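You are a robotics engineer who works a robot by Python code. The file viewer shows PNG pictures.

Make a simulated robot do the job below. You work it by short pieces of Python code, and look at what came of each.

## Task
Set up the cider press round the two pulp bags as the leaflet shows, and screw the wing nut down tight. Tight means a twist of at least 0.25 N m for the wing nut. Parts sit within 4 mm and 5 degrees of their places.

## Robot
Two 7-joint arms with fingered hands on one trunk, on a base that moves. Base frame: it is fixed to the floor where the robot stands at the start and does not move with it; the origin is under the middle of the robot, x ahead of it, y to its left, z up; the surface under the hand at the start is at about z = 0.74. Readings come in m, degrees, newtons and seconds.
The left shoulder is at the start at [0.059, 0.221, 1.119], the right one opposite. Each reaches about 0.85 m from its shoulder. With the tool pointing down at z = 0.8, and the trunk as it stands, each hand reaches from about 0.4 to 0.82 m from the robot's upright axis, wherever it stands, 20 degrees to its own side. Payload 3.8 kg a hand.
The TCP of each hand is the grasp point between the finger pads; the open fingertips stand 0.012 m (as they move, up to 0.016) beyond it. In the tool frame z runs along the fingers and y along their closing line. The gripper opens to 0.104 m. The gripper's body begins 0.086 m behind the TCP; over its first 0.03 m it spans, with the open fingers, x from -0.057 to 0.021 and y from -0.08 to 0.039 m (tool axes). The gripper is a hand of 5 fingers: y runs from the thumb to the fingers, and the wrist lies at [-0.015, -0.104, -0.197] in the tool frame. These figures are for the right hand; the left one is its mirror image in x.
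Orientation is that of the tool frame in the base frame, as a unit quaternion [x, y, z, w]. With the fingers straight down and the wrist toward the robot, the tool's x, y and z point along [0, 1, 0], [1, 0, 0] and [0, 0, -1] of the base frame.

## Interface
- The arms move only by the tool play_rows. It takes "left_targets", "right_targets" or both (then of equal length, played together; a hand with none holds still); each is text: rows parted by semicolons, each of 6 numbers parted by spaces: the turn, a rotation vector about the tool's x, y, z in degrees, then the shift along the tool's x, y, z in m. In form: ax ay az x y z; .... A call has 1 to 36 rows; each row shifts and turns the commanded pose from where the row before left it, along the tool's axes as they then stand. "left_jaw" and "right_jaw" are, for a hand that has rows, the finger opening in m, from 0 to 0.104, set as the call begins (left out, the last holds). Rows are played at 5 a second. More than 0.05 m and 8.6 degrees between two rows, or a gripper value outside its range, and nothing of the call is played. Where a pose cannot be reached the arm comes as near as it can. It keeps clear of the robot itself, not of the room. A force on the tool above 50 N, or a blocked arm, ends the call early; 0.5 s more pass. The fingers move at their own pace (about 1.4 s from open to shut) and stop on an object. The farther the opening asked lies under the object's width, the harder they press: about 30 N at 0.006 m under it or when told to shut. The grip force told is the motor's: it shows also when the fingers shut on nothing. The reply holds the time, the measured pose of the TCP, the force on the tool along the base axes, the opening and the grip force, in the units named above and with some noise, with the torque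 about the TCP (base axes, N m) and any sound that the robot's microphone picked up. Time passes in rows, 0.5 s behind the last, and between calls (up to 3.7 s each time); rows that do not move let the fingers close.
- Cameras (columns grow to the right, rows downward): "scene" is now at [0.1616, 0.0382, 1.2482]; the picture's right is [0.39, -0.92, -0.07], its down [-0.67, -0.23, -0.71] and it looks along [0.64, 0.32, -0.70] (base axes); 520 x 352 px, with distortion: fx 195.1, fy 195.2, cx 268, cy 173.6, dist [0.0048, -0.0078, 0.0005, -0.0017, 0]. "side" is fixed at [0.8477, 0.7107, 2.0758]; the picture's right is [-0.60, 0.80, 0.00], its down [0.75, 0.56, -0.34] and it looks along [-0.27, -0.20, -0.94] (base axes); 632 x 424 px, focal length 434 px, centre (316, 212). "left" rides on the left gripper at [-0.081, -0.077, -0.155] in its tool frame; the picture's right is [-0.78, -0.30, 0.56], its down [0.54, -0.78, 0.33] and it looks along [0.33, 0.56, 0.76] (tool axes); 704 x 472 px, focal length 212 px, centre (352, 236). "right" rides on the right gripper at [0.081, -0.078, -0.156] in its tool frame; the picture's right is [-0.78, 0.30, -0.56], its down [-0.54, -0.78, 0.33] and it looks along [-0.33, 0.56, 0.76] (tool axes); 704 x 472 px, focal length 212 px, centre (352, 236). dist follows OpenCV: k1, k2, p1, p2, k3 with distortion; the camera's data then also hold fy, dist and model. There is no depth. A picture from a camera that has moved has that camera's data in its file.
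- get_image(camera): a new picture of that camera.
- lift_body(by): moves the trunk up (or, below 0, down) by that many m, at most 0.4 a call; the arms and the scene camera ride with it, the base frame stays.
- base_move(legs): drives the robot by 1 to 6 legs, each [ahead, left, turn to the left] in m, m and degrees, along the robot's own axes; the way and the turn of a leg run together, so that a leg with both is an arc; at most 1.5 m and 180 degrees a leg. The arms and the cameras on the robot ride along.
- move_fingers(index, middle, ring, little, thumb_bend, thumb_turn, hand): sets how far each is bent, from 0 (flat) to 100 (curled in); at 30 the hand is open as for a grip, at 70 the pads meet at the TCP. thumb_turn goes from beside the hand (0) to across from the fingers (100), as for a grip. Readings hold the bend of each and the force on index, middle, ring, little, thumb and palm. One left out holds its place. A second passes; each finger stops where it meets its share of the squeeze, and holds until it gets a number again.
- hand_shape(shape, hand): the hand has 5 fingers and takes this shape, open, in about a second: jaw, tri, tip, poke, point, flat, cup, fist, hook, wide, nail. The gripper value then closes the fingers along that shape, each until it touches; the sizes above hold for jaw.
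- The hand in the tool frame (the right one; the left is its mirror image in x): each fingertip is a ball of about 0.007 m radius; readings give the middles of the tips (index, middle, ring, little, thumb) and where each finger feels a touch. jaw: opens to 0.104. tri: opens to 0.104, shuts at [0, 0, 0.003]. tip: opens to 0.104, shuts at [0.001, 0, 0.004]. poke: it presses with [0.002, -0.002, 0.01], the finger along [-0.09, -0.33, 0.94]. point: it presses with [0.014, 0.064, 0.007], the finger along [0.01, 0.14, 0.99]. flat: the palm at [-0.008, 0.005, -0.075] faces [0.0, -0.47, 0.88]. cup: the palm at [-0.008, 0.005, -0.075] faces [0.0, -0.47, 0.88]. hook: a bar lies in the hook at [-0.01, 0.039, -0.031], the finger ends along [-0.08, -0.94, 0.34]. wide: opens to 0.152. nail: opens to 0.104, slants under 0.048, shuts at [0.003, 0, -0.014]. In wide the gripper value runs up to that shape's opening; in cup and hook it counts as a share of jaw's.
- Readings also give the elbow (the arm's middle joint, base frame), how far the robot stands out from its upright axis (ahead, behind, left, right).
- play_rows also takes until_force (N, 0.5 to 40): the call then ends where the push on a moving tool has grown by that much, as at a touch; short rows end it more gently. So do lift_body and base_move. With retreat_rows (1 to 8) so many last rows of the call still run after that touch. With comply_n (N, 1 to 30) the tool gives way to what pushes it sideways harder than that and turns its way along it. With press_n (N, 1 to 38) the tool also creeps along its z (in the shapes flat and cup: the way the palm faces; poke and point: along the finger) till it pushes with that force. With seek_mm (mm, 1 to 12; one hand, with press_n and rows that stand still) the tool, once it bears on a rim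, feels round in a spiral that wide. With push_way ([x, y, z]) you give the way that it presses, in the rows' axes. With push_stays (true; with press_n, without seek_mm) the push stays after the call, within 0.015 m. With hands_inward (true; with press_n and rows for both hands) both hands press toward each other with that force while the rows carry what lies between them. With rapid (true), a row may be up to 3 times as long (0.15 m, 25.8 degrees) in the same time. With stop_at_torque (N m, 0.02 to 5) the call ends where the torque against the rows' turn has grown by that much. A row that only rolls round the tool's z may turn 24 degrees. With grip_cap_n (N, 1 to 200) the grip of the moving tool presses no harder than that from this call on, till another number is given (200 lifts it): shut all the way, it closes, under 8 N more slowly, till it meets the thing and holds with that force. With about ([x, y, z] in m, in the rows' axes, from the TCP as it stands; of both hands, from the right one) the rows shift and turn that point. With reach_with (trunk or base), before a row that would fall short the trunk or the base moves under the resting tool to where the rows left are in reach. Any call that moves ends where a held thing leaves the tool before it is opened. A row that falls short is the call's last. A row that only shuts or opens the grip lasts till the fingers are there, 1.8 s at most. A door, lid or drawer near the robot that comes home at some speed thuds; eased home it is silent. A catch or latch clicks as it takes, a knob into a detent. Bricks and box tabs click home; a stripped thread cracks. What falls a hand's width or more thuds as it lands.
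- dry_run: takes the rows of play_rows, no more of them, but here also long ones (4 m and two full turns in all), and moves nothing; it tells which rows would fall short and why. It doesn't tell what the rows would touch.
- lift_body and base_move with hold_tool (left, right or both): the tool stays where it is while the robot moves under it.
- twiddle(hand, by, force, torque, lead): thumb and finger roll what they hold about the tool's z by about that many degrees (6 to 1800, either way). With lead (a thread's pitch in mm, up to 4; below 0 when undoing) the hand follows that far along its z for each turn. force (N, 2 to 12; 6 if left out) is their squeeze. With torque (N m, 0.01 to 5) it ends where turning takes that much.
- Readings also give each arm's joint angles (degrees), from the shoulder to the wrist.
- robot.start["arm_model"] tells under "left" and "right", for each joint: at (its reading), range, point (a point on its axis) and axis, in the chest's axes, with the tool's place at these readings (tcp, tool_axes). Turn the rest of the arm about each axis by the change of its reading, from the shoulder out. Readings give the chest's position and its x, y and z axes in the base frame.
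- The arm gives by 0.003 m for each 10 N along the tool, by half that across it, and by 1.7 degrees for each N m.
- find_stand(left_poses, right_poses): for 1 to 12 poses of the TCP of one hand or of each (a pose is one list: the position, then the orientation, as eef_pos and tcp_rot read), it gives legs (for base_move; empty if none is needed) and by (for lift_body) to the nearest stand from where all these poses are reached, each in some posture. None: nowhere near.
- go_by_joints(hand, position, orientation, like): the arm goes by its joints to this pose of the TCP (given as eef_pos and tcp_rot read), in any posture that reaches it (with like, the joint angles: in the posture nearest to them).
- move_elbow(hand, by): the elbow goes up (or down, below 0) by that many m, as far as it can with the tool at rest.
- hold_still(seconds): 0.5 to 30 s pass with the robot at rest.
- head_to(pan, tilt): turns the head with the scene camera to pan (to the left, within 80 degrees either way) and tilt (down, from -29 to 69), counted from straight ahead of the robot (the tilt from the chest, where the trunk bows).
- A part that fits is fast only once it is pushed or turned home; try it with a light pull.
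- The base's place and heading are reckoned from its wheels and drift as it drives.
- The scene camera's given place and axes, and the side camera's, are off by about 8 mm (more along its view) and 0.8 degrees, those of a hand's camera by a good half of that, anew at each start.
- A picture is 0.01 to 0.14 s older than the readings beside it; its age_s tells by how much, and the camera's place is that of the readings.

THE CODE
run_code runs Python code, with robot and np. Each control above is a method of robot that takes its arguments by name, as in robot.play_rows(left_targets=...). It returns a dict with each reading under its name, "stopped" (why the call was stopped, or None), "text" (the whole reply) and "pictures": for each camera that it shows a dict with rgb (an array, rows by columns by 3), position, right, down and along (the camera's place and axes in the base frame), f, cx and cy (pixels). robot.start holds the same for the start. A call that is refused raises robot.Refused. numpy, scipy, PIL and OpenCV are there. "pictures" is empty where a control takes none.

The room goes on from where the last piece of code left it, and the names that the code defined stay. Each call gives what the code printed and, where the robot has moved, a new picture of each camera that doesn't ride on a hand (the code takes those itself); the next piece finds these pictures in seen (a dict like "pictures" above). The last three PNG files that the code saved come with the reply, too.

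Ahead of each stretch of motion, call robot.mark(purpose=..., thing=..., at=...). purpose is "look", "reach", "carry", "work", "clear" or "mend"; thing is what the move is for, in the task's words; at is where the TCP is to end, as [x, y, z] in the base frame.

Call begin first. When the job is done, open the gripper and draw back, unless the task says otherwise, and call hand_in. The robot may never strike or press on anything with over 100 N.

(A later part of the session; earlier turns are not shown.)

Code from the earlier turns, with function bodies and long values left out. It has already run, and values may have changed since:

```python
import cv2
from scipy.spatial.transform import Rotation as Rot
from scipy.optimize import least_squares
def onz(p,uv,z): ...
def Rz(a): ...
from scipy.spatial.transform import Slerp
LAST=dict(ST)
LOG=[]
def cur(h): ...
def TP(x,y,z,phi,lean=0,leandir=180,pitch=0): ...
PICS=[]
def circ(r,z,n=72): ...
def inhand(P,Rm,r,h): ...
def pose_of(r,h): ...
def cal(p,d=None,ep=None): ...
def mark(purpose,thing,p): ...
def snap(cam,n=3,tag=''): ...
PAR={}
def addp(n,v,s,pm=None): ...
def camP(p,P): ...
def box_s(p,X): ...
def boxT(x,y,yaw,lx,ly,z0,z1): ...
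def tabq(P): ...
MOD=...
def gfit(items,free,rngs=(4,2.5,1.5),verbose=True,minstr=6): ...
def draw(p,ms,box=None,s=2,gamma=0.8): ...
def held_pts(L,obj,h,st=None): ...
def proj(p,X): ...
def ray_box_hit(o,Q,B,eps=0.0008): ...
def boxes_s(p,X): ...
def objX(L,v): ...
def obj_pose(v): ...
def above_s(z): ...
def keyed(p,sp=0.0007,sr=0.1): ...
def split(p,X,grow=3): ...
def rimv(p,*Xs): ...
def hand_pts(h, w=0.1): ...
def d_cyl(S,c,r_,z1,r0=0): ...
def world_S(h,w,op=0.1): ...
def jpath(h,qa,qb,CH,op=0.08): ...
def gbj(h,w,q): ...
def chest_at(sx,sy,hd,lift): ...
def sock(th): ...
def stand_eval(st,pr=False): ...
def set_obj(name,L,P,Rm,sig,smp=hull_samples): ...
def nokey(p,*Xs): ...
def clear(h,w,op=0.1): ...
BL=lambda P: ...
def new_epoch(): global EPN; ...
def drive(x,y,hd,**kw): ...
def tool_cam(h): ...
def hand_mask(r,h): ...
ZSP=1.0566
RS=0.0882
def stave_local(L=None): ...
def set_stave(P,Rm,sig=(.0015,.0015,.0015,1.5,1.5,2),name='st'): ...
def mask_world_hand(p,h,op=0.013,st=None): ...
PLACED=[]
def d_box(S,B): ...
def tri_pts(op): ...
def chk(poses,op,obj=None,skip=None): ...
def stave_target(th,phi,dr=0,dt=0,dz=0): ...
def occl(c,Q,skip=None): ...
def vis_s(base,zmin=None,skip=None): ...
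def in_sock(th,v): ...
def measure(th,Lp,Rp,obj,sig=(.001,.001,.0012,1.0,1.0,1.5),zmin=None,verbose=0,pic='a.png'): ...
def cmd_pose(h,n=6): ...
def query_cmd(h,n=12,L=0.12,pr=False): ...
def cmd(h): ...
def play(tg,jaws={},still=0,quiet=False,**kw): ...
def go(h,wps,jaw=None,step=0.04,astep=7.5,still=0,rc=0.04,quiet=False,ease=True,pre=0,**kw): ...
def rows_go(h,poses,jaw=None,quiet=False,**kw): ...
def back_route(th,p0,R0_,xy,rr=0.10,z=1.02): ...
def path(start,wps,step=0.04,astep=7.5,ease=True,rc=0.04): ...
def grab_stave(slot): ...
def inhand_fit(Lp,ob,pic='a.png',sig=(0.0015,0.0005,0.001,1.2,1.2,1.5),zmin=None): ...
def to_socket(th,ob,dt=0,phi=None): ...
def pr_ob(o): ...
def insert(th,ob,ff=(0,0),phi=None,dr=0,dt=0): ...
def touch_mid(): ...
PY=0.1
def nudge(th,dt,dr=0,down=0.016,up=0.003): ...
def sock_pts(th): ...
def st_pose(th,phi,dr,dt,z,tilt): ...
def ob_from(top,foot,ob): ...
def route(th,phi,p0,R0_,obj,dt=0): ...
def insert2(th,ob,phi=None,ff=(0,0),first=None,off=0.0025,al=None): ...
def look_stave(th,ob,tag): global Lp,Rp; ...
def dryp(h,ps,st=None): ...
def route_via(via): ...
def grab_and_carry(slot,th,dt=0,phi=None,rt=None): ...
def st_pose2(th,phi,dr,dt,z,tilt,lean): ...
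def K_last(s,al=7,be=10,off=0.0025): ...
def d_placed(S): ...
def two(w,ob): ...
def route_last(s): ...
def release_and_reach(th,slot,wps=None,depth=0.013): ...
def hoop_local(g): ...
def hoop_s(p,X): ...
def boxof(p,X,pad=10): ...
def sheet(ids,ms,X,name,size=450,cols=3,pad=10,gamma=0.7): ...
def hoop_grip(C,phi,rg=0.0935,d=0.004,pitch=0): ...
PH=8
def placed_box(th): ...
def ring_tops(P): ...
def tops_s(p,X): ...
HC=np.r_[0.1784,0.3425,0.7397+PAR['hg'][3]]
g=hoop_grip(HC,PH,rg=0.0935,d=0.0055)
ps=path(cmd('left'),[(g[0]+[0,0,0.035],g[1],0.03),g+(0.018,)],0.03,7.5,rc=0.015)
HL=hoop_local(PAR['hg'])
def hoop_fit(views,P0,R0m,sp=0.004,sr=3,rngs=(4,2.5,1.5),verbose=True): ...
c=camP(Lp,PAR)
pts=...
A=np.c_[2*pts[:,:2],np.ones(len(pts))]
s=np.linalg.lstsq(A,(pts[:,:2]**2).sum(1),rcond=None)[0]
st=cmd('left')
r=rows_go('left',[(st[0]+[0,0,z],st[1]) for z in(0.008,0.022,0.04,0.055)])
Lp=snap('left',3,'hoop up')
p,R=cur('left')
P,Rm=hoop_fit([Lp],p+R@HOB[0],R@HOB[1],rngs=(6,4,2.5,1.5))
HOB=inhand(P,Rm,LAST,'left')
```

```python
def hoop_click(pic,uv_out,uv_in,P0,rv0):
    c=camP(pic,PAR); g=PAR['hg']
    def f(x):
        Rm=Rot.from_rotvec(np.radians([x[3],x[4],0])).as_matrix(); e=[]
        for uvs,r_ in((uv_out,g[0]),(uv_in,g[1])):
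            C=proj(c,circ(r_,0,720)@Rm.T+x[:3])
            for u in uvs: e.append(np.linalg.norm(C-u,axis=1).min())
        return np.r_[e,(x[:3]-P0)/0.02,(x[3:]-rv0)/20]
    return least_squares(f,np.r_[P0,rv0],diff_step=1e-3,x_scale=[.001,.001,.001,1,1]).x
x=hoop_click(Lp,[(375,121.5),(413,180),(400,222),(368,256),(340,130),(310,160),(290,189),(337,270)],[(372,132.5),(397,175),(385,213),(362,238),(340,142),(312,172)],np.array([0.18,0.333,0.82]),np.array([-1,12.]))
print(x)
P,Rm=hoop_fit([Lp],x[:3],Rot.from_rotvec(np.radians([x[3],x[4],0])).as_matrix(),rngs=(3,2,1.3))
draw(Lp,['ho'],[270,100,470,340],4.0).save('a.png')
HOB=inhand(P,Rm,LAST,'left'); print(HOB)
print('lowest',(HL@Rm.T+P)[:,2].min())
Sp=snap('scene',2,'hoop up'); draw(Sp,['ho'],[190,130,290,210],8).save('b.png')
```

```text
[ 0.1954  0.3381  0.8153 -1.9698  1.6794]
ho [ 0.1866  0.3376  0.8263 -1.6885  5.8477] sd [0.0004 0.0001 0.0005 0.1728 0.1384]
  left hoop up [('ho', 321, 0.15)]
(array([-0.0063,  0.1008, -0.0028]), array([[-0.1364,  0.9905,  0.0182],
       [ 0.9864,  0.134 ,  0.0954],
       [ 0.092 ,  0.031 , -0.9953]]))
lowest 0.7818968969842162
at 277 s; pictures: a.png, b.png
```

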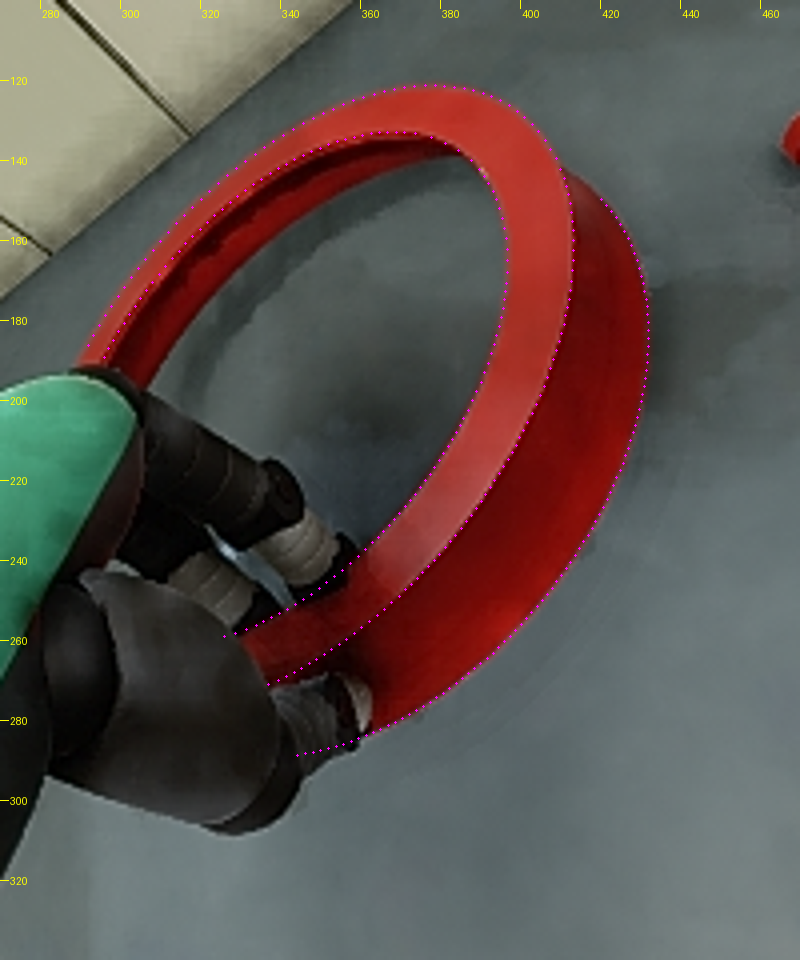

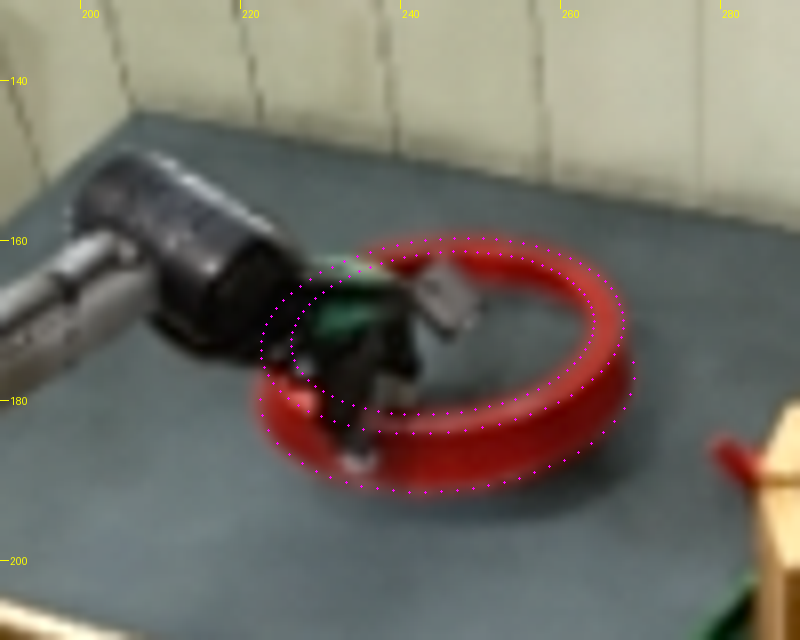

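```python
cm=np.array([0,0,-0.012])           # hoop point to be centred
c_h=HOB[0]+HOB[1]@cm
def hand_at(C,phi,pitch=0):
    R=TP(0,0,0,phi,pitch=pitch)[1]; return np.array(C,float)-R@c_h,R
st=cmd('left'); C0=st[0]+st[1]@c_h; print(C0)
wps=[hand_at(C0+[-0.01,-0.015,0.09],3),hand_at([0.10,0.17,1.10],-30),hand_at([0.03,0.05,1.125],-52),hand_at([0,0,1.118],-60)+(0.022,),hand_at([0,0,1.025],-60)+(0.02,)]
ps=path(st,wps,0.03,5,rc=0.035)
def hoop_S(w,ob=None):
    ob=ob or HOB; Q=np.vstack([HL,circ(0.1033,-0.0333,72)]); return np.c_[(Q@ob[1].T+ob[0])@w[1].T+w[0],np.zeros(len(Q))]
fine=path(st,wps,0.008,2,rc=0.035)
print('spindle',min(d_cyl(hoop_S(w),(0,0),0.0105,ZSP).min() for w in fine),'staves',min(d_placed(hoop_S(w)) for w in fine),chk(fine,0.01),len(ps),dryp('left',ps))
r=rows_go('left',ps); print(r['left_fingertips'],r['left_touch'])
Lp=snap('left',4,'hoop pre-place'); Rp=snap('right',3,'hoop pre-place'); Sp=snap('scene',2,'hoop pre-place'); p,R=cur('left')
P,Rm=hoop_fit([Lp],p+R@HOB[0],R@HOB[1],rngs=(6,4,2.5,1.5))
sheet([Lp,Rp,Sp],['ho','tops'],np.vstack([MOD['ho'][0](PAR),ring_tops(PAR)[1::2]]),'a.png',size=700,cols=2)
print(inhand(P,Rm,LAST,'left'))
```

```text
[0.1854 0.3369 0.8133]
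spindle 0.035587314487196646 staves 0.015439247623491208 [0.052 0.107 0.165 0.043 1.    0.345] 23 every row is in reach
left T [-0.0441  0.0913  1.0333] phi -59.9 z [ 0.002  0.002 -1.   ] F [ 0.6  0.5 -6. ] M [0.47 0.22 0.03] w 0.0058 g 29.7
   q [49.1, 50.1, -33.8, 110.0, 78.3, -79.3, -14.6] ff [23.5, 10.8, 0.1, 0.0, 29.2, 0.1] bend [71.0, 70.0, 100.0, 100.0, 67.0, 100.0] elbow [-0.318  0.38   1.098]
t 283.2 | left joints allow a turn about the tool's z of: [160.0, -190.0]
   err mm [ 0.1  1.8 -0.9] deg [ 0.13 -0.09  0.1 ]
[[-0.0078, 0.0067, 0.0015], [0.0109, 0.0071, 0.0025], [0.0251, -0.005, -0.0657], [0.0378, -0.0048, -0.0709], [0.0012, -0.0079, 0.001]] [[-0.0089, 0.0139, -0.0111], [0.0098, 0.0108, -0.0044], None, None, [0.0007, -0.0025, 0.0017]]
ho [-0.0019  0.0007  1.0362  2.4601 11.3928] sd [0.0002 0.0004 0.0004 0.1496 0.1212]
  left hoop pre-place [('ho', 332, 0.14)]
(array([-0.0089,  0.0995, -0.0031]), array([[ 0.8498,  0.5048,  0.152 ],
       [ 0.4881, -0.8623,  0.1347],
       [ 0.1991, -0.0403, -0.9792]]))
at 283 s; pictures: scene, side, a.png
```

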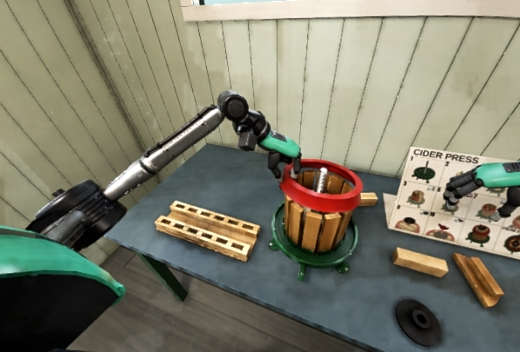

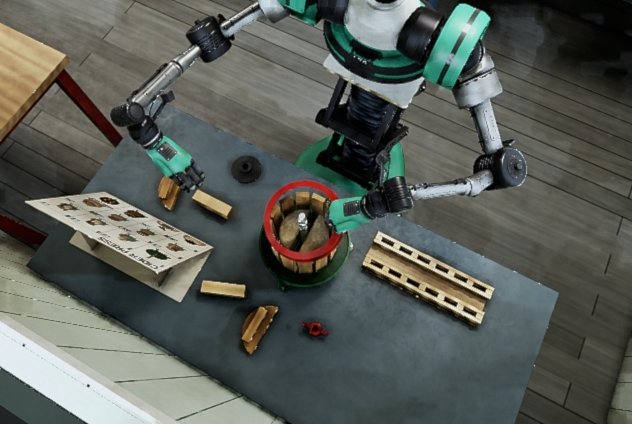

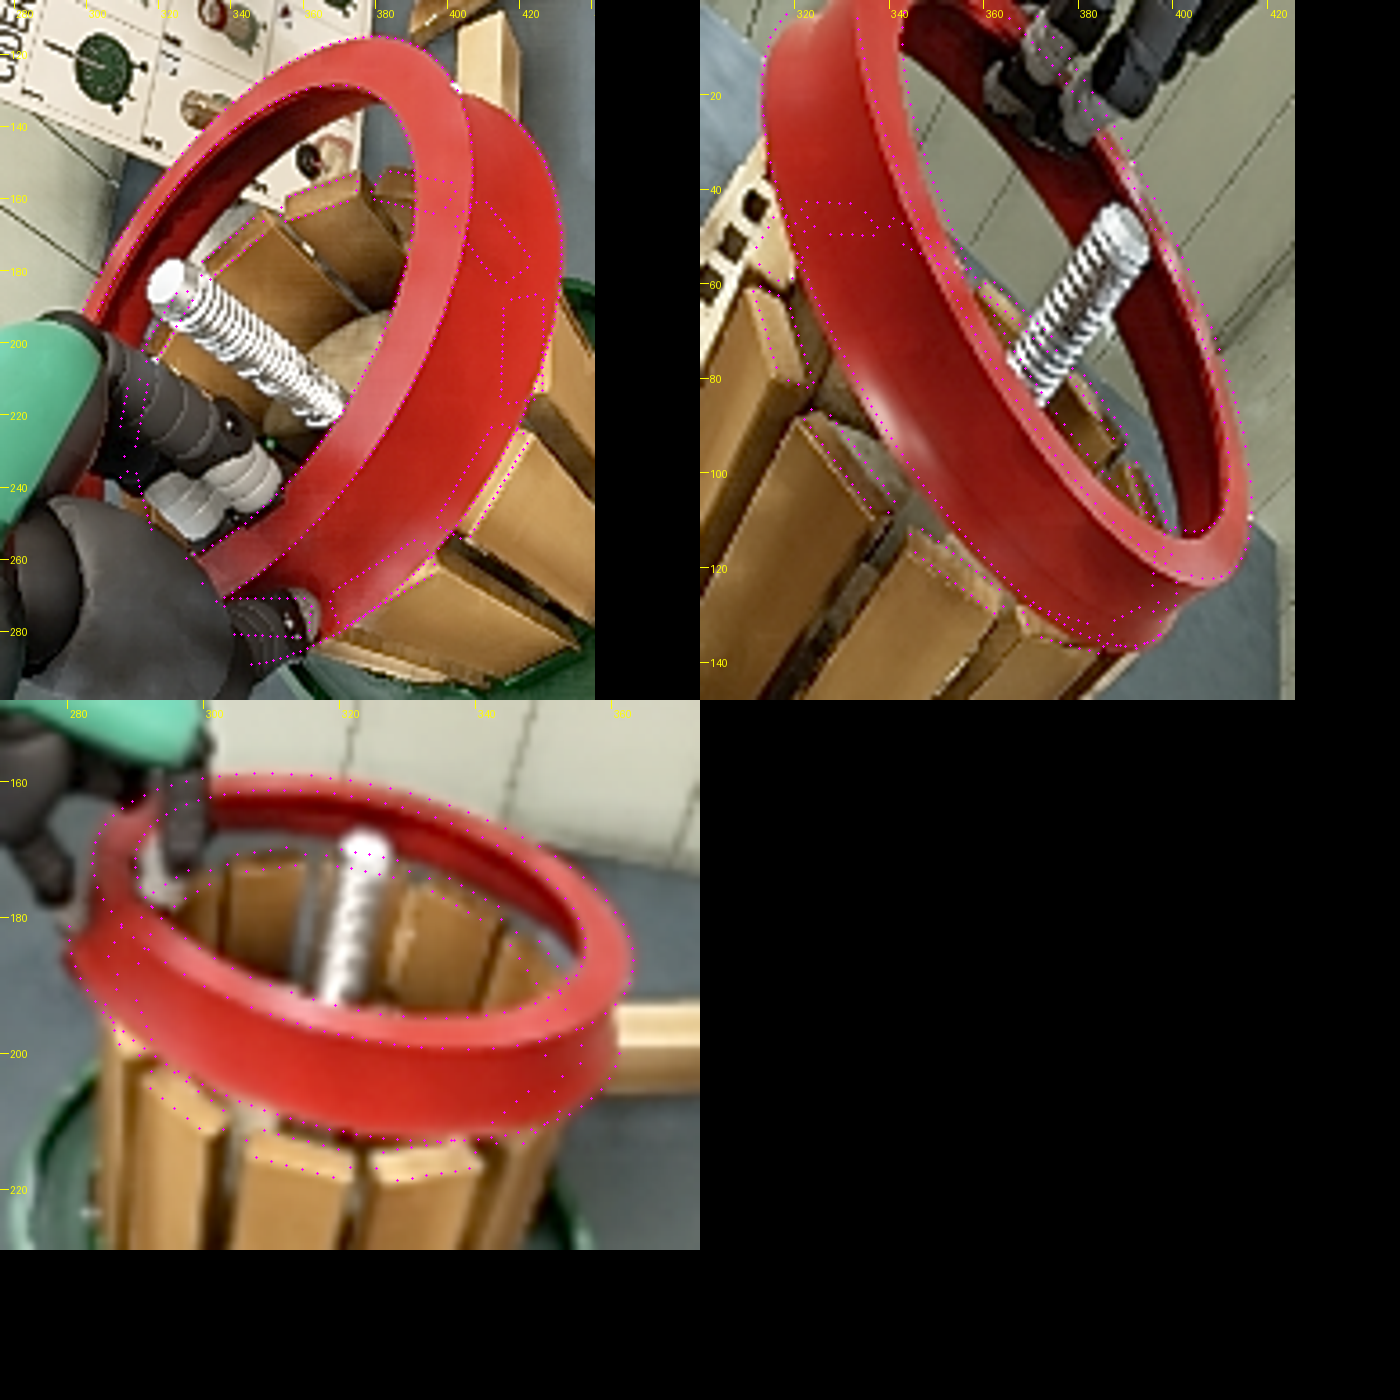

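```python
def hull_mask(p,X,pad=3):
    q=dict(p); c=camP(p,PAR); m=np.zeros(p['rgb'].shape[:2],np.uint8) if p.get('mask') is None else p['mask'].copy()
    h=cv2.convexHull(proj(c,X).astype(np.float32)).astype(np.int32); cv2.fillPoly(m,[h],1); cv2.polylines(m,[h],True,1,2*pad); q['mask']=m; return q
BASK=np.vstack([circ(0.1,0.81,24),circ(0.112,0.95,24),circ(0.112,1.0,24)])
def localize(p,X=None,ms=None,verbose=1):
    keyed(p,*((0.003,0.3) if p['cam']=='scene' else ())); q=hull_mask(p,BASK)
    if X is not None: q=hull_mask(q,X)
    for h in('left','right'):
        if h!=p['cam']: q=mask_world_hand(q,h,p['state'][h+'_gripper_width'])
    gfit([(q,ms or ['rim','tab','A','leaf'])],[p['key']],rngs=(2.5,1.5),verbose=verbose)
Xh=MOD['ho'][0](PAR)
for p_ in(Lp,Rp,Sp): localize(p_,Xh,verbose=2)
P,Rm=hoop_fit([Lp,mask_world_hand(Rp,'left'),mask_world_hand(Sp,'left')],P,Rm,rngs=(3,2,1.3))
HOB=inhand(P,Rm,LAST,'left'); print(HOB,'lowest',(HL@Rm.T+P)[:,2].min())
sheet([Lp,Rp,Sp],['ho','tops'],np.vstack([MOD['ho'][0](PAR),ring_tops(PAR)[1::2]]),'a.png',size=700,cols=2)
```

```text
pic140612100903232 [-0.001   0.001   0.001  -0.1134 -0.0317 -0.046 ] sd [0.0004 0.0004 0.0003 0.0398 0.0495 0.0483]
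  left hoop pre-place [('rim', 206, 0.12), ('tab', 138, 0.52), ('A', 30, 0.21), ('leaf', 73, 0.19)]
pic140612106131712 [ 0.0007  0.0002 -0.      0.066  -0.0281  0.104 ] sd [0.0004 0.0004 0.0004 0.0408 0.0572 0.0379]
  right hoop pre-place [('rim', 165, 0.11), ('tab', 103, 0.26), ('A', 138, 0.19), ('leaf', 61, 0.24)]
pic140612100640384 [-0.0003  0.0003  0.0008  0.027   0.0147  0.0046] sd [0.001  0.0018 0.0006 0.1409 0.0742 0.0426]
  scene hoop pre-place [('rim', 128, 0.18), ('tab', 102, 0.15), ('A', 87, 0.23), ('leaf', 97, 0.15)]
ho [ 0.0001  0.0009  1.0345  2.5878 11.3462] sd [0.0001 0.0001 0.0001 0.0799 0.088 ]
  left hoop pre-place [('ho', 331, 0.31)]
  right hoop pre-place [('ho', 282, 0.15)]
  scene hoop pre-place [('ho', 162, 0.25)]
(array([-0.0071,  0.1003, -0.0014]), array([[ 0.85  ,  0.5049,  0.1502],
       [ 0.488 , -0.8621,  0.1362],
       [ 0.1982, -0.0425, -0.9792]])) lowest 0.980458075915493
at 283 s; pictures: a.png
```

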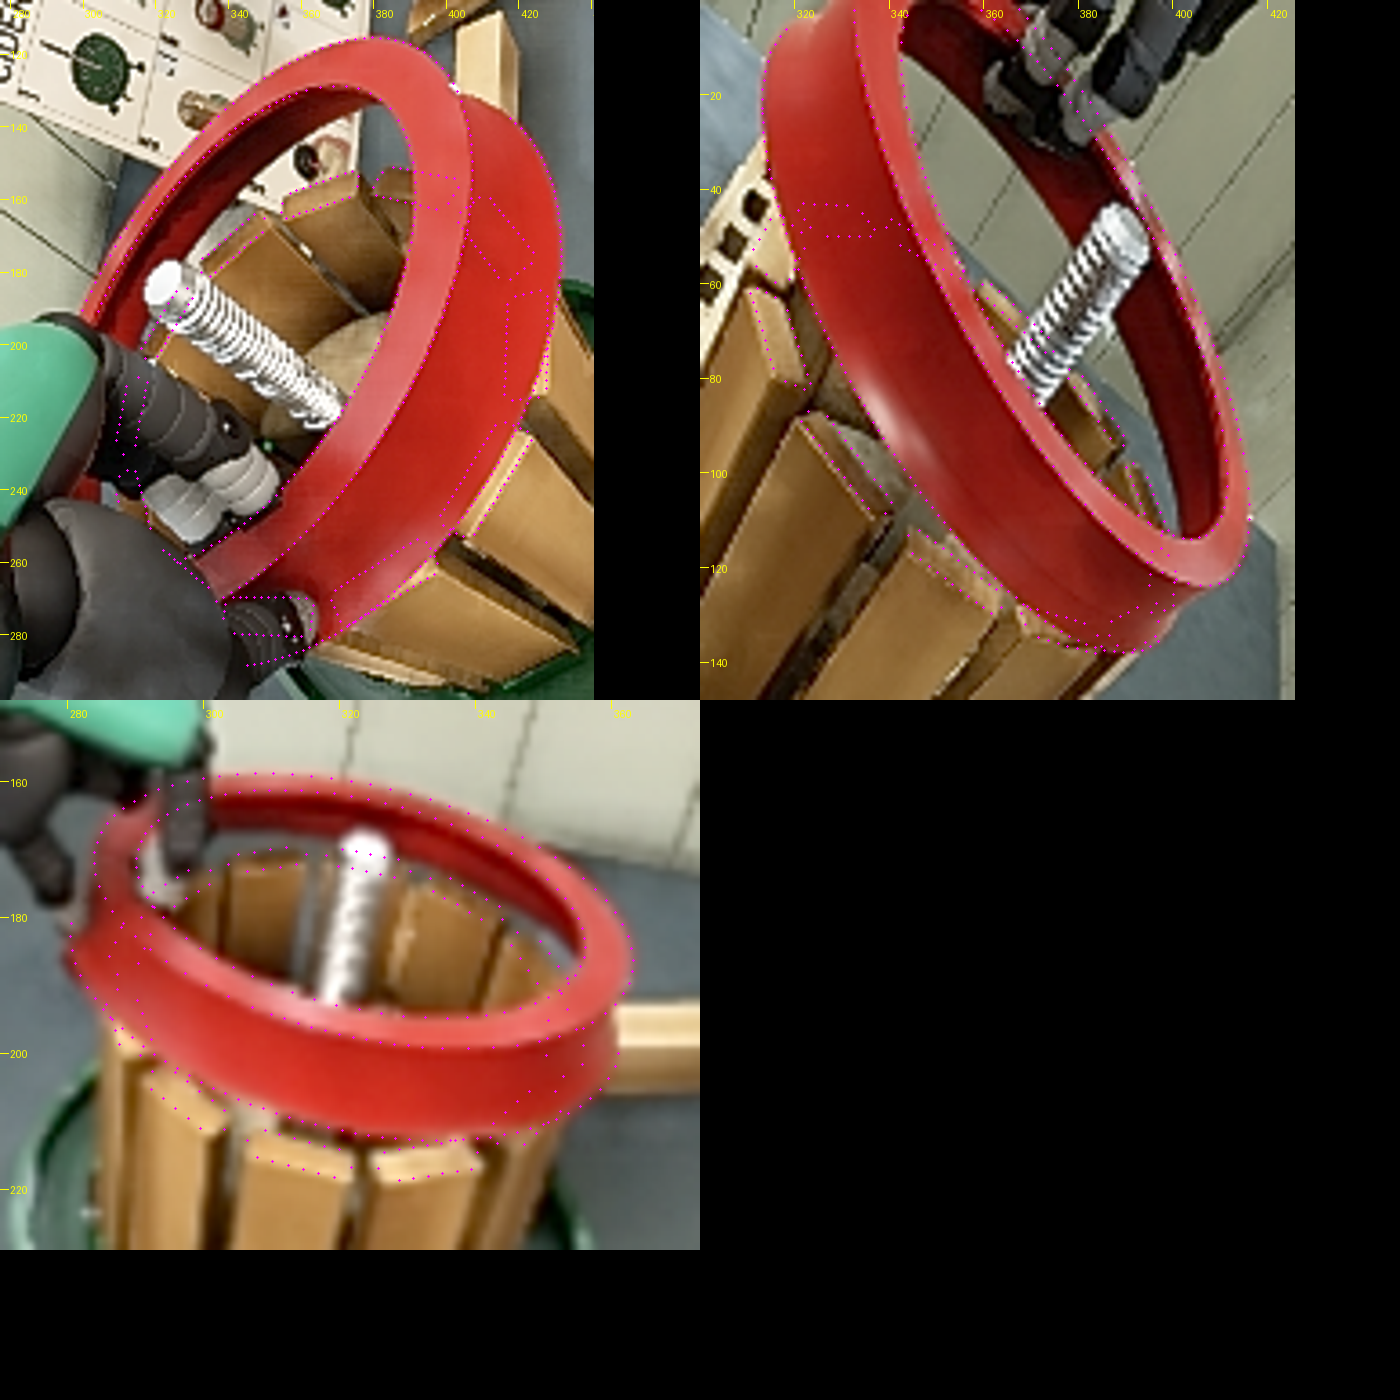

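```python
p0,R0=cur('left'); n0=Rm[:,2]
fd=P-p0; fd[2]=0; fd/=np.linalg.norm(fd)
def hoop_hand(top_c,tilt):
    n=np.array([0,0,1.])*np.cos(np.radians(tilt))+fd*np.sin(np.radians(tilt))
    v=np.cross(n0,n); M=Rot.from_rotvec(v/np.linalg.norm(v)*np.arcsin(np.linalg.norm(v))).as_matrix(); R=M@R0
    return np.array(top_c)-R@HOB[0],R
tips=np.array(LAST['left_fingertips'])[:2]
for tilt in(6,6.5,7):
    w=hoop_hand(np.r_[0.0025*fd[:2],0.9825+0.09*np.sin(np.radians(tilt))],tilt); T_=tips@w[1].T+w[0]
    print(tilt,w[0],'tip bottoms',T_[:,2]-0.007,'r',np.hypot(*T_[:,:2].T),np.degrees(np.arctan2(T_[:,1],T_[:,0])))
tilt=6.5; zf=0.9825+0.09*np.sin(np.radians(tilt))
W=[hoop_hand(np.r_[0.003*fd[:2],1.0335],8.5),hoop_hand(np.r_[0.003*fd[:2],1.030],6.5)]
mid=Slerp([0,1],Rot.from_matrix([R0,W[1][1]]))(0.5).as_matrix(); W[0]=(np.r_[0.002*fd[:2],1.0345]-mid@HOB[0],mid)
W+=[hoop_hand(np.r_[0.0025*fd[:2],z],tilt) for z in np.linspace(1.025,zf-0.0015,8)]
print([round((hoop_S(w)[:,2]).min(),4) for w in W[:3]],dryp('left',W))
r=rows_go('left',W,until_force=6); print(r['left_fingertips'],r['left_touch'])
Lp=snap('left',4,'hoop on'); Rp=snap('right',3,'hoop on'); Sp=snap('scene',2,'hoop on'); p,R=cur('left')
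Xh=held_pts(HL,HOB,'left')
for p_ in(Lp,Rp,Sp): localize(p_,Xh,verbose=0)
P,Rm=hoop_fit([Lp,mask_world_hand(Rp,'left'),mask_world_hand(Sp,'left')],p+R@HOB[0],R@HOB[1],rngs=(5,3,2,1.3))
print('lip underside range',((circ(0.09,-0.0035)@Rm.T+P)[:,2]).min(),((circ(0.09,-0.0035)@Rm.T+P)[:,2]).max(),'tips',(np.array(LAST['left_fingertips'])[:2]@R.T+p))
sheet([Lp,Rp,Sp],['ho'],np.vstack([MOD['ho'][0](PAR),ring_tops(PAR)[1::2]]),'a.png',size=700,cols=2)
```

```text
6 [-0.0412  0.0889  0.9885] tip bottoms [0.979  0.9809] r [0.091  0.0925] [119.2556 107.6373]
6.5 [-0.0412  0.089   0.9901] tip bottoms [0.9806 0.9825] r [0.091  0.0925] [119.2138 107.5999]
7 [-0.0411  0.089   0.9918] tip bottoms [0.9822 0.9841] r [0.0911 0.0925] [119.1723 107.562 ]
[np.float64(0.9862), np.float64(0.9849), np.float64(0.9799)] every row is in reach
left T [-0.0425  0.0891  0.9907] phi -61.2 z [ 0.15   0.057 -0.987] F [ 0.8  0.1 -0.6] M [0.43 0.24 0.02] w 0.0069 g 29.4
   q [42.1, 52.7, -35.7, 115.2, 68.6, -69.9, -17.0] ff [27.0, 13.4, 0.0, 0.1, 31.0, 0.0] bend [71.0, 70.0, 100.0, 100.0, 67.0, 100.0] elbow [-0.34   0.386  1.092]
t 285.5 | left joints allow a turn about the tool's z of: [170.0, -90.0]
   err mm [-1.3  0.1  2.1] deg [ 0.06 -0.05 -0.21]
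[[-0.0071, 0.007, 0.0018], [0.0119, 0.0072, 0.0016], [0.0251, -0.005, -0.0657], [0.0378, -0.0048, -0.0709], [0.0025, -0.0083, -0.0002]] [[-0.0082, 0.0135, -0.0111], [0.0117, 0.0111, -0.0038], None, None, [0.0012, -0.0031, 0.0023]]
Traceback (most recent call last):
  File "code62", line 6, in hand_mask
    m=np.zeros((472,704),np.uint8); c=tool_cam(h); t=np.array(r[h+'_fingertips'])
                                      ~~~~~~~~^^^
  File "code62", line 3, in tool_cam
    p0={'right':R0,'left':L0}[h]; c=cal(p0); P,R=pose_of(ST,h)
                                    ~~~^^^^
  File "code38", line 22, in cal
    prep(p); q=corr(p,DC[p['cam']] if d is None else d)
    ~~~~^^^
  File "code19", line 6, in prep
    a=p['rgb'].astype(np.float32)
      ~^^^^^^^
IndexError: only integers, slices (`:`), ellipsis (`...`), numpy.newaxis (`None`) and integer or boolean arrays are valid indices
at 286 s; pictures: scene, side
```

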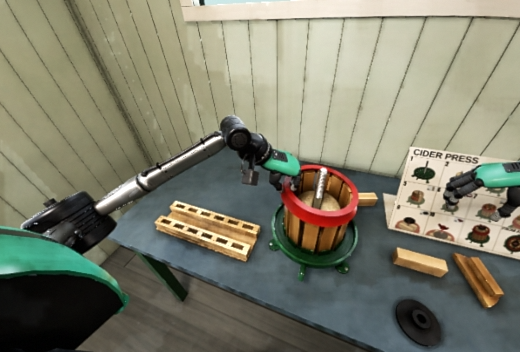

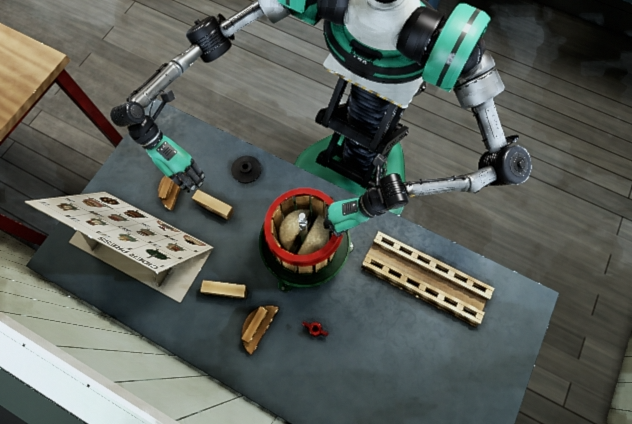

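```python
TCP_={h:[p for p in PICS if p['cam']==h and p['tag']=='hoop pre-place'][0] for h in('left','right')}
def tool_cam(h):
    p_=TCP_[h]; c=cal(p_); P_,R_=pose_of(p_['state'],h); c=dict(c); c['position']=R_.T@(c['position']-P_)
    for k in('right','down','along'): c[k]=R_.T@c[k]
    return c
print(tool_cam('left')['position'],tool_cam('right')['position'])
Lp=snap('left',4,'hoop on'); Rp=snap('right',3,'hoop on'); Sp=snap('scene',2,'hoop on'); p,R=cur('left')
Xh=held_pts(HL,HOB,'left')
for p_ in(Lp,Rp,Sp): localize(p_,Xh,verbose=0)
P,Rm=hoop_fit([Lp,mask_world_hand(Rp,'left'),mask_world_hand(Sp,'left')],p+R@HOB[0],R@HOB[1],rngs=(5,3,2,1.3))
print('lip underside range',((circ(0.09,-0.0035)@Rm.T+P)[:,2]).min(),((circ(0.09,-0.0035)@Rm.T+P)[:,2]).max(),'tips',(np.array(LAST['left_fingertips'])[:2]@R.T+p))
sheet([Lp,Rp,Sp],['ho'],np.vstack([MOD['ho'][0](PAR),ring_tops(PAR)[1::2]]),'a.png',size=700,cols=2)
```

```text
[-0.0836 -0.0865 -0.164 ] [ 0.0802 -0.0774 -0.1591]
ho [-0.0001 -0.0011  0.9943  5.4358  2.3641] sd [0.0001 0.0001 0.0001 0.0785 0.087 ]
  left hoop on [('ho', 296, 0.17)]
  right hoop on [('ho', 279, 0.12)]
  scene hoop on [('ho', 159, 0.18)]
lip underside range 0.9815431169035125 1.0001257954567948 tips [[-0.045   0.0797  0.988 ]
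 [-0.0285  0.0886  0.9912]]
at 286 s; pictures: a.png
```

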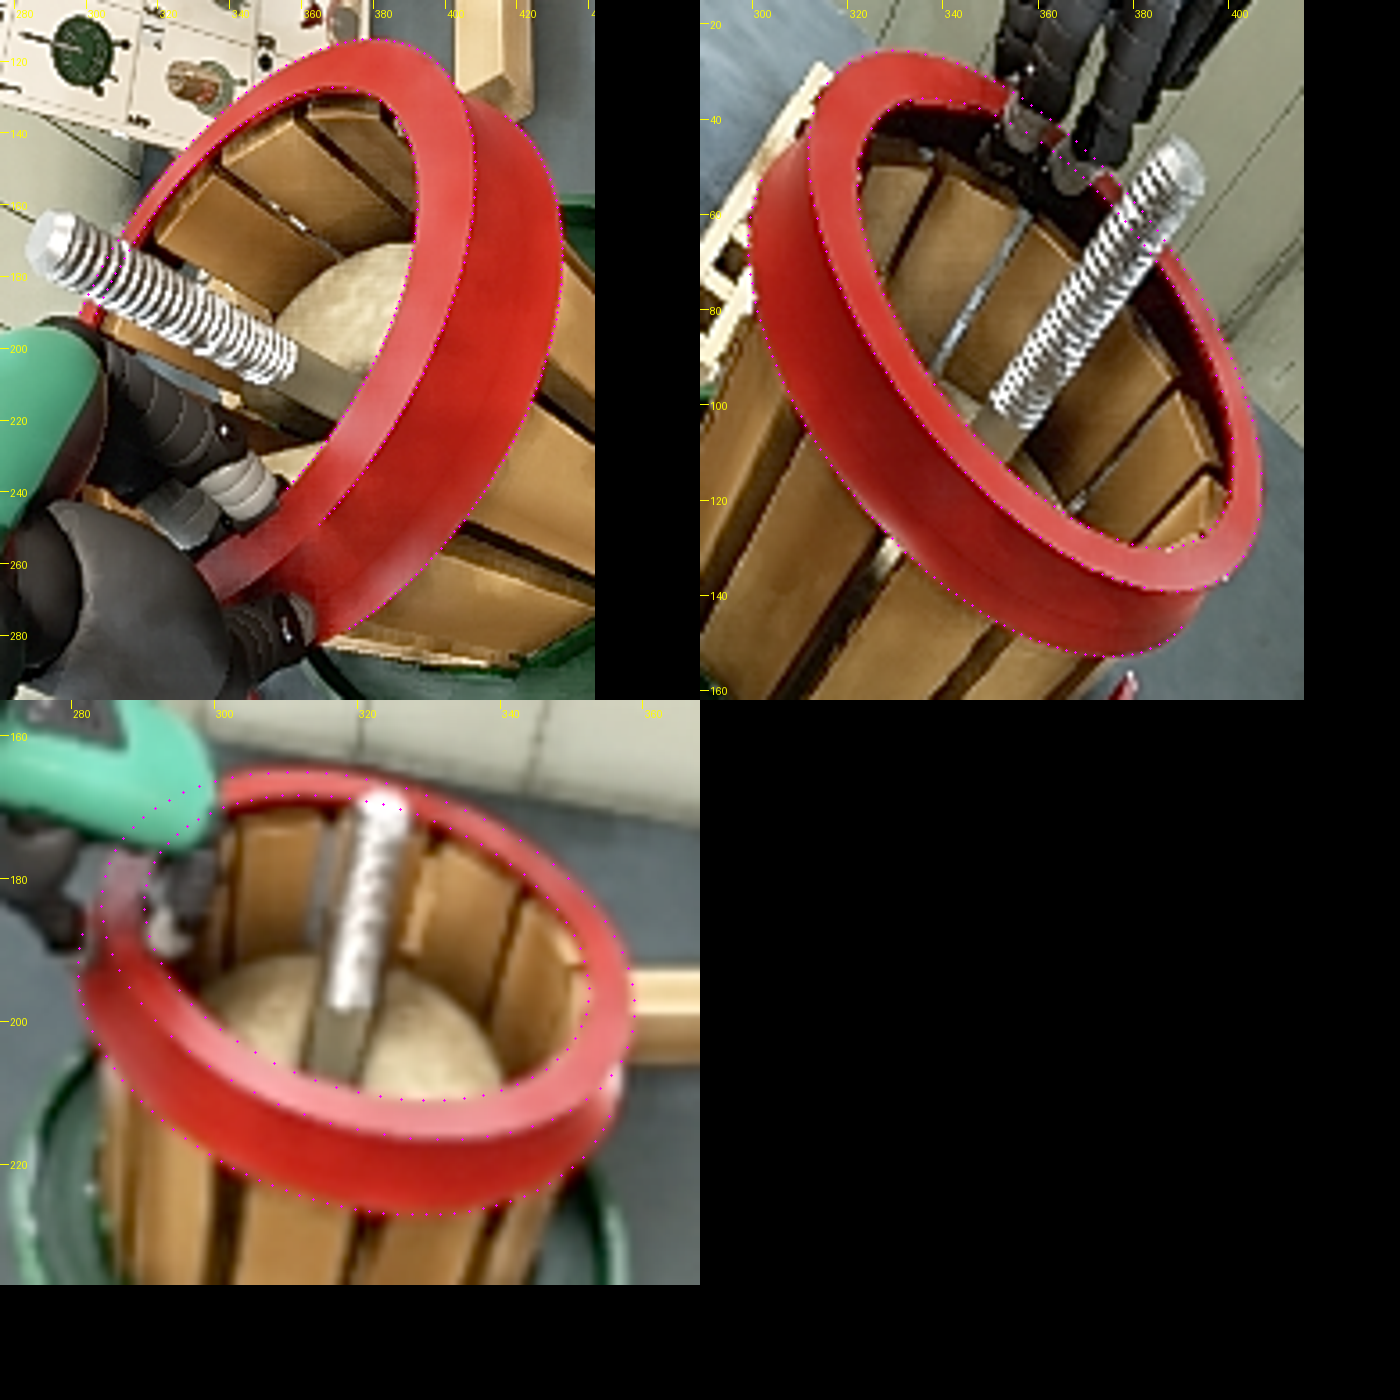

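```python
st=cmd('left'); pm=cur('left')[0]
w1=(np.r_[st[0][:2],pm[2]+0.0025],st[1])
mark('clear','hoop',w1[0]+[0,0,0.05])
r=rows_go('left',[w1])
w2=(w1[0]+[0,0,0.001],w1[1])
r=rows_go('left',[w2,w2],jaw=0.046)
Lp=snap('left',4,'hoop let go'); Rp=snap('right',3,'hoop let go'); Sp=snap('scene',2,'hoop let go')
for p_ in(Lp,Rp,Sp): localize(p_,Xh,verbose=0)
P,Rm=hoop_fit([Lp,mask_world_hand(Rp,'left',0.046),mask_world_hand(Sp,'left',0.046)],np.array([0,0,0.983]),np.eye(3),rngs=(5,3,2,1.3))
sheet([Lp,Rp,Sp],['ho'],np.vstack([MOD['ho'][0](PAR),ring_tops(PAR)[1::2]]),'a.png',size=700,cols=2)
```

```text
left T [-0.0424  0.0886  0.9917] phi -61.3 z [ 0.145  0.06  -0.988] F [ 1.   0.5 -5.9] M [ 0.49  0.25 -0.02] w 0.0069 g 29.9
   q [42.3, 52.7, -35.7, 115.3, 68.8, -70.3, -16.9] ff [22.4, 13.7, 0.0, 0.0, 30.8, 0.0] bend [71.0, 70.0, 100.0, 100.0, 67.0, 100.0] elbow [-0.34   0.386  1.092]
t 286.3 | left joints allow a turn about the tool's z of: [170.0, -90.0]
   err mm [-1.2 -0.4 -1.5] deg [ 0.26  0.21 -0.3 ]
left T [-0.0419  0.0889  0.9951] phi -61.3 z [ 0.144  0.059 -0.988] F [-0.5 -0.7 -2.9] M [0.05 0.05 0.02] w 0.0127 g 0.1
   q [42.7, 52.6, -35.8, 115.1, 68.8, -70.6, -16.9] ff [0.9, 1.9, 0.0, 0.0, 0.5, 0.0] bend [69.0, 67.0, 100.0, 100.0, 65.0, 100.0] elbow [-0.34   0.387  1.09 ]
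t 287.3 | left joints allow a turn about the tool's z of: [170.0, -90.0]
   err mm [-0.7 -0.1  0.9] deg [ 0.24  0.32 -0.29]
ho [-0.0021  0.0059  0.983   0.0384 -0.1757] sd [0.0001 0.0001 0.0001 0.0866 0.103 ]
  left hoop let go [('ho', 316, 0.24)]
  right hoop let go [('ho', 270, 0.14)]
  scene hoop let go [('ho', 181, 0.24)]
at 288 s; pictures: scene, side, a.png
```

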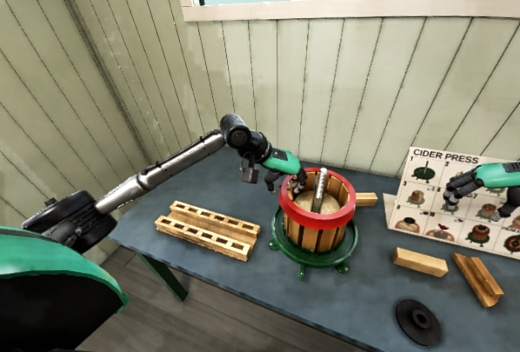

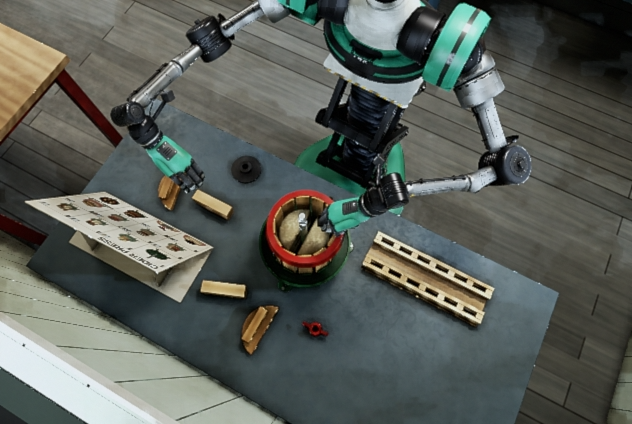

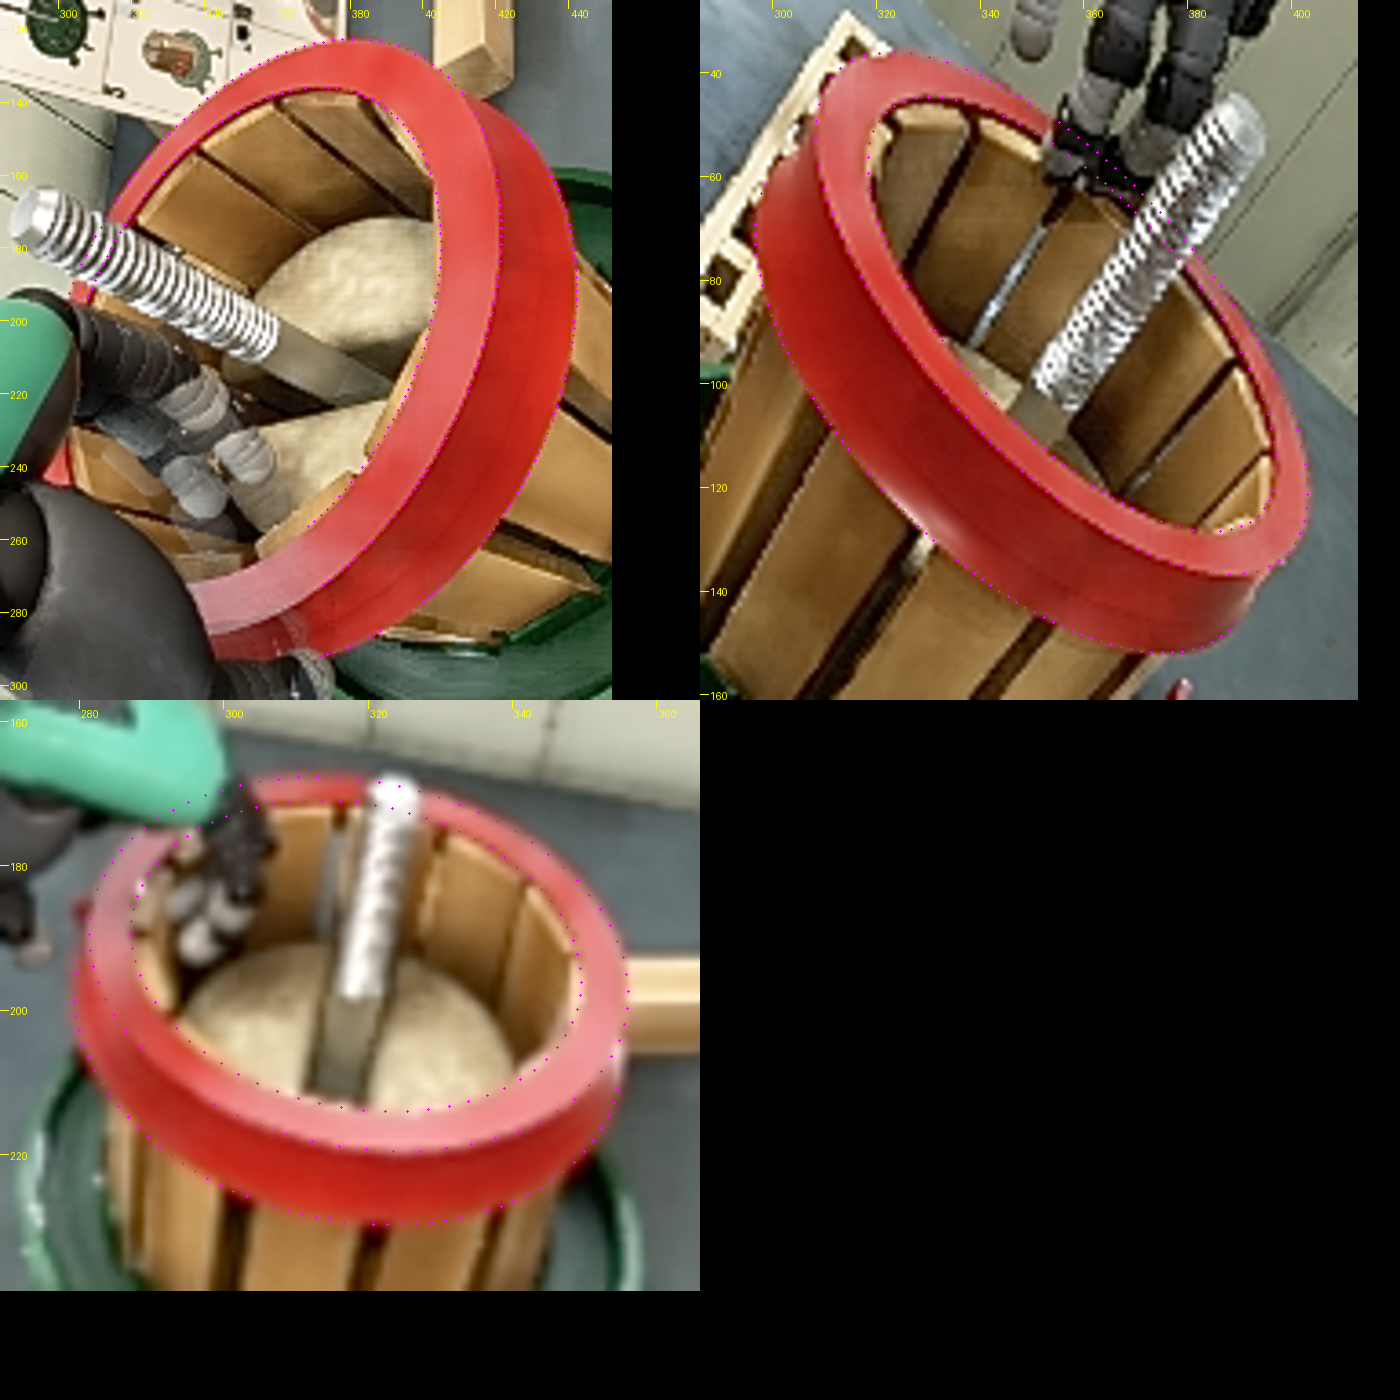

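```python
r=robot.get_image(camera='left'); print(r['text'][:300])
HOOPC=np.array([-0.0021,0.0059])
def occl(c,Q,skip=None):
    """True where point is hidden by bags, spindle, staves or the hoop"""
    o=c['position']; hid=np.zeros(len(Q),bool); d=o-Q; L=np.linalg.norm(d,axis=1); d=d/L[:,None]; ts=np.r_[np.arange(0.002,0.03,0.001),np.arange(0.03,0.26,0.0015)]
    S=Q[:,None,:]+ts[None,:,None]*d[:,None,:]; rr=np.hypot(S[...,0],S[...,1]); z=S[...,2]; ok=ts[None,:]<L[:,None]
    hid|=(ok&(rr<0.073)&(z<0.915)&(np.abs(S[...,1])>0.009)).any(1)|(ok&(rr<0.012)&(z<ZSP+0.002)&(np.hypot(Q[:,0],Q[:,1])>0.013)[:,None]).any(1)
    rh=np.hypot(S[...,0]-HOOPC[0],S[...,1]-HOOPC[1])
    hid|=(ok&(((rh>0.0832)&(rh<0.102)&(z>0.9785)&(z<0.9842))|((rh>0.0975)&(rh<0.108)&(z>0.948)&(z<0.9842)))).any(1)
    hid|=(ok&(rr>0.095)&(rr<0.102)&(z<0.835)).any(1)
    for t in PLACED:
        if t!=skip: hid|=ray_box_hit(o,Q,placed_box(t),0.0005)
    return hid
Lp=snap('left',5,'hoop rest'); Rp=snap('right',5,'hoop rest'); Sp=snap('scene',4,'hoop rest'); Dp=snap('side',4,'hoop rest')
for p_ in(Lp,Rp,Sp): localize(p_,None,verbose=0)
def stave_lean(t,v):
    A=Rz(t+PY); M=Rot.from_rotvec([-v[1]/0.17,v[0]/0.17,0]).as_matrix()
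    return (boxT(0,0,0,0.013,0.0376,0,0.1703)@M.T+[RS+v[2],v[3],0.809])@A.T
def fit_staves(views,init=None,rngs=(3,2,1.3)):
    out={}
    for t in PLACED:
        n='l%d'%t; v0=np.zeros(4)
        if init is not None: v0[:2]=init(t)
        addp(n,v0,[0.003,0.001,0.0006,0.0006]); MOD[n]=((lambda P_,t=t,n=n:stave_lean(t,P_[n])),vis_s(box_s,0.836,t))
        gfit([(v,[n]) for v in views],[n],rngs=rngs,verbose=0); out[t]=PAR[n].copy()
    return out
VW=[Lp,mask_world_hand(Rp,'left',0.046),mask_world_hand(Sp,'left',0.046)]
P,Rm=hoop_fit(VW,np.r_[HOOPC,0.983],np.eye(3),rngs=(2,1.3))
def ini(t):
    u=(Rz(t)[:2,0]@HOOPC); return [min(0,u+0.0013),0]
LE=fit_staves(VW,ini)
for t in sorted(LE): print(t,'top dr,dt mm',((LE[t][:2]+LE[t][2:])*1e3).round(1),'hoop offset there',round(Rz(t)[:2,0]@HOOPC*1e3,1))
sheet([Lp,Rp,Sp],['l%d'%t for t in PLACED],np.vstack([MOD['ho'][0](PAR),circ(0.1,0.83)]),'a.png',size=760,cols=2)
```

```text
taken
ho [-0.0021  0.006   0.983   0.0588 -0.1672] sd [0.0001 0.0001 0.0001 0.0869 0.1025]
  left hoop rest [('ho', 315, 0.23)]
  right hoop rest [('ho', 270, 0.14)]
  scene hoop rest [('ho', 181, 0.24)]
-150 top dr,dt mm [-2.4 -1.2] hoop offset there -1.1
-120 top dr,dt mm [-5.6  0.1] hoop offset there -4.1
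-90 top dr,dt mm [-2.6 -0.3] hoop offset there -5.9
-60 top dr,dt mm [-6.9 -0.7] hoop offset there -6.2
-30 top dr,dt mm [-3.7 -0.6] hoop offset there -4.8
0 top dr,dt mm [-2.5  0.1] hoop offset there -2.1
30 top dr,dt mm [-0.4  0.2] hoop offset there 1.1
60 top dr,dt mm [-0.9 -0.3] hoop offset there 4.1
90 top dr,dt mm [-0.1  0.6] hoop offset there 5.9
120 top dr,dt mm [ 0.  -0.3] hoop offset there 6.2
150 top dr,dt mm [ 0.3 -1. ] hoop offset there 4.8
180 top dr,dt mm [0.4 0.3] hoop offset there 2.1
at 288 s; pictures: a.png
```

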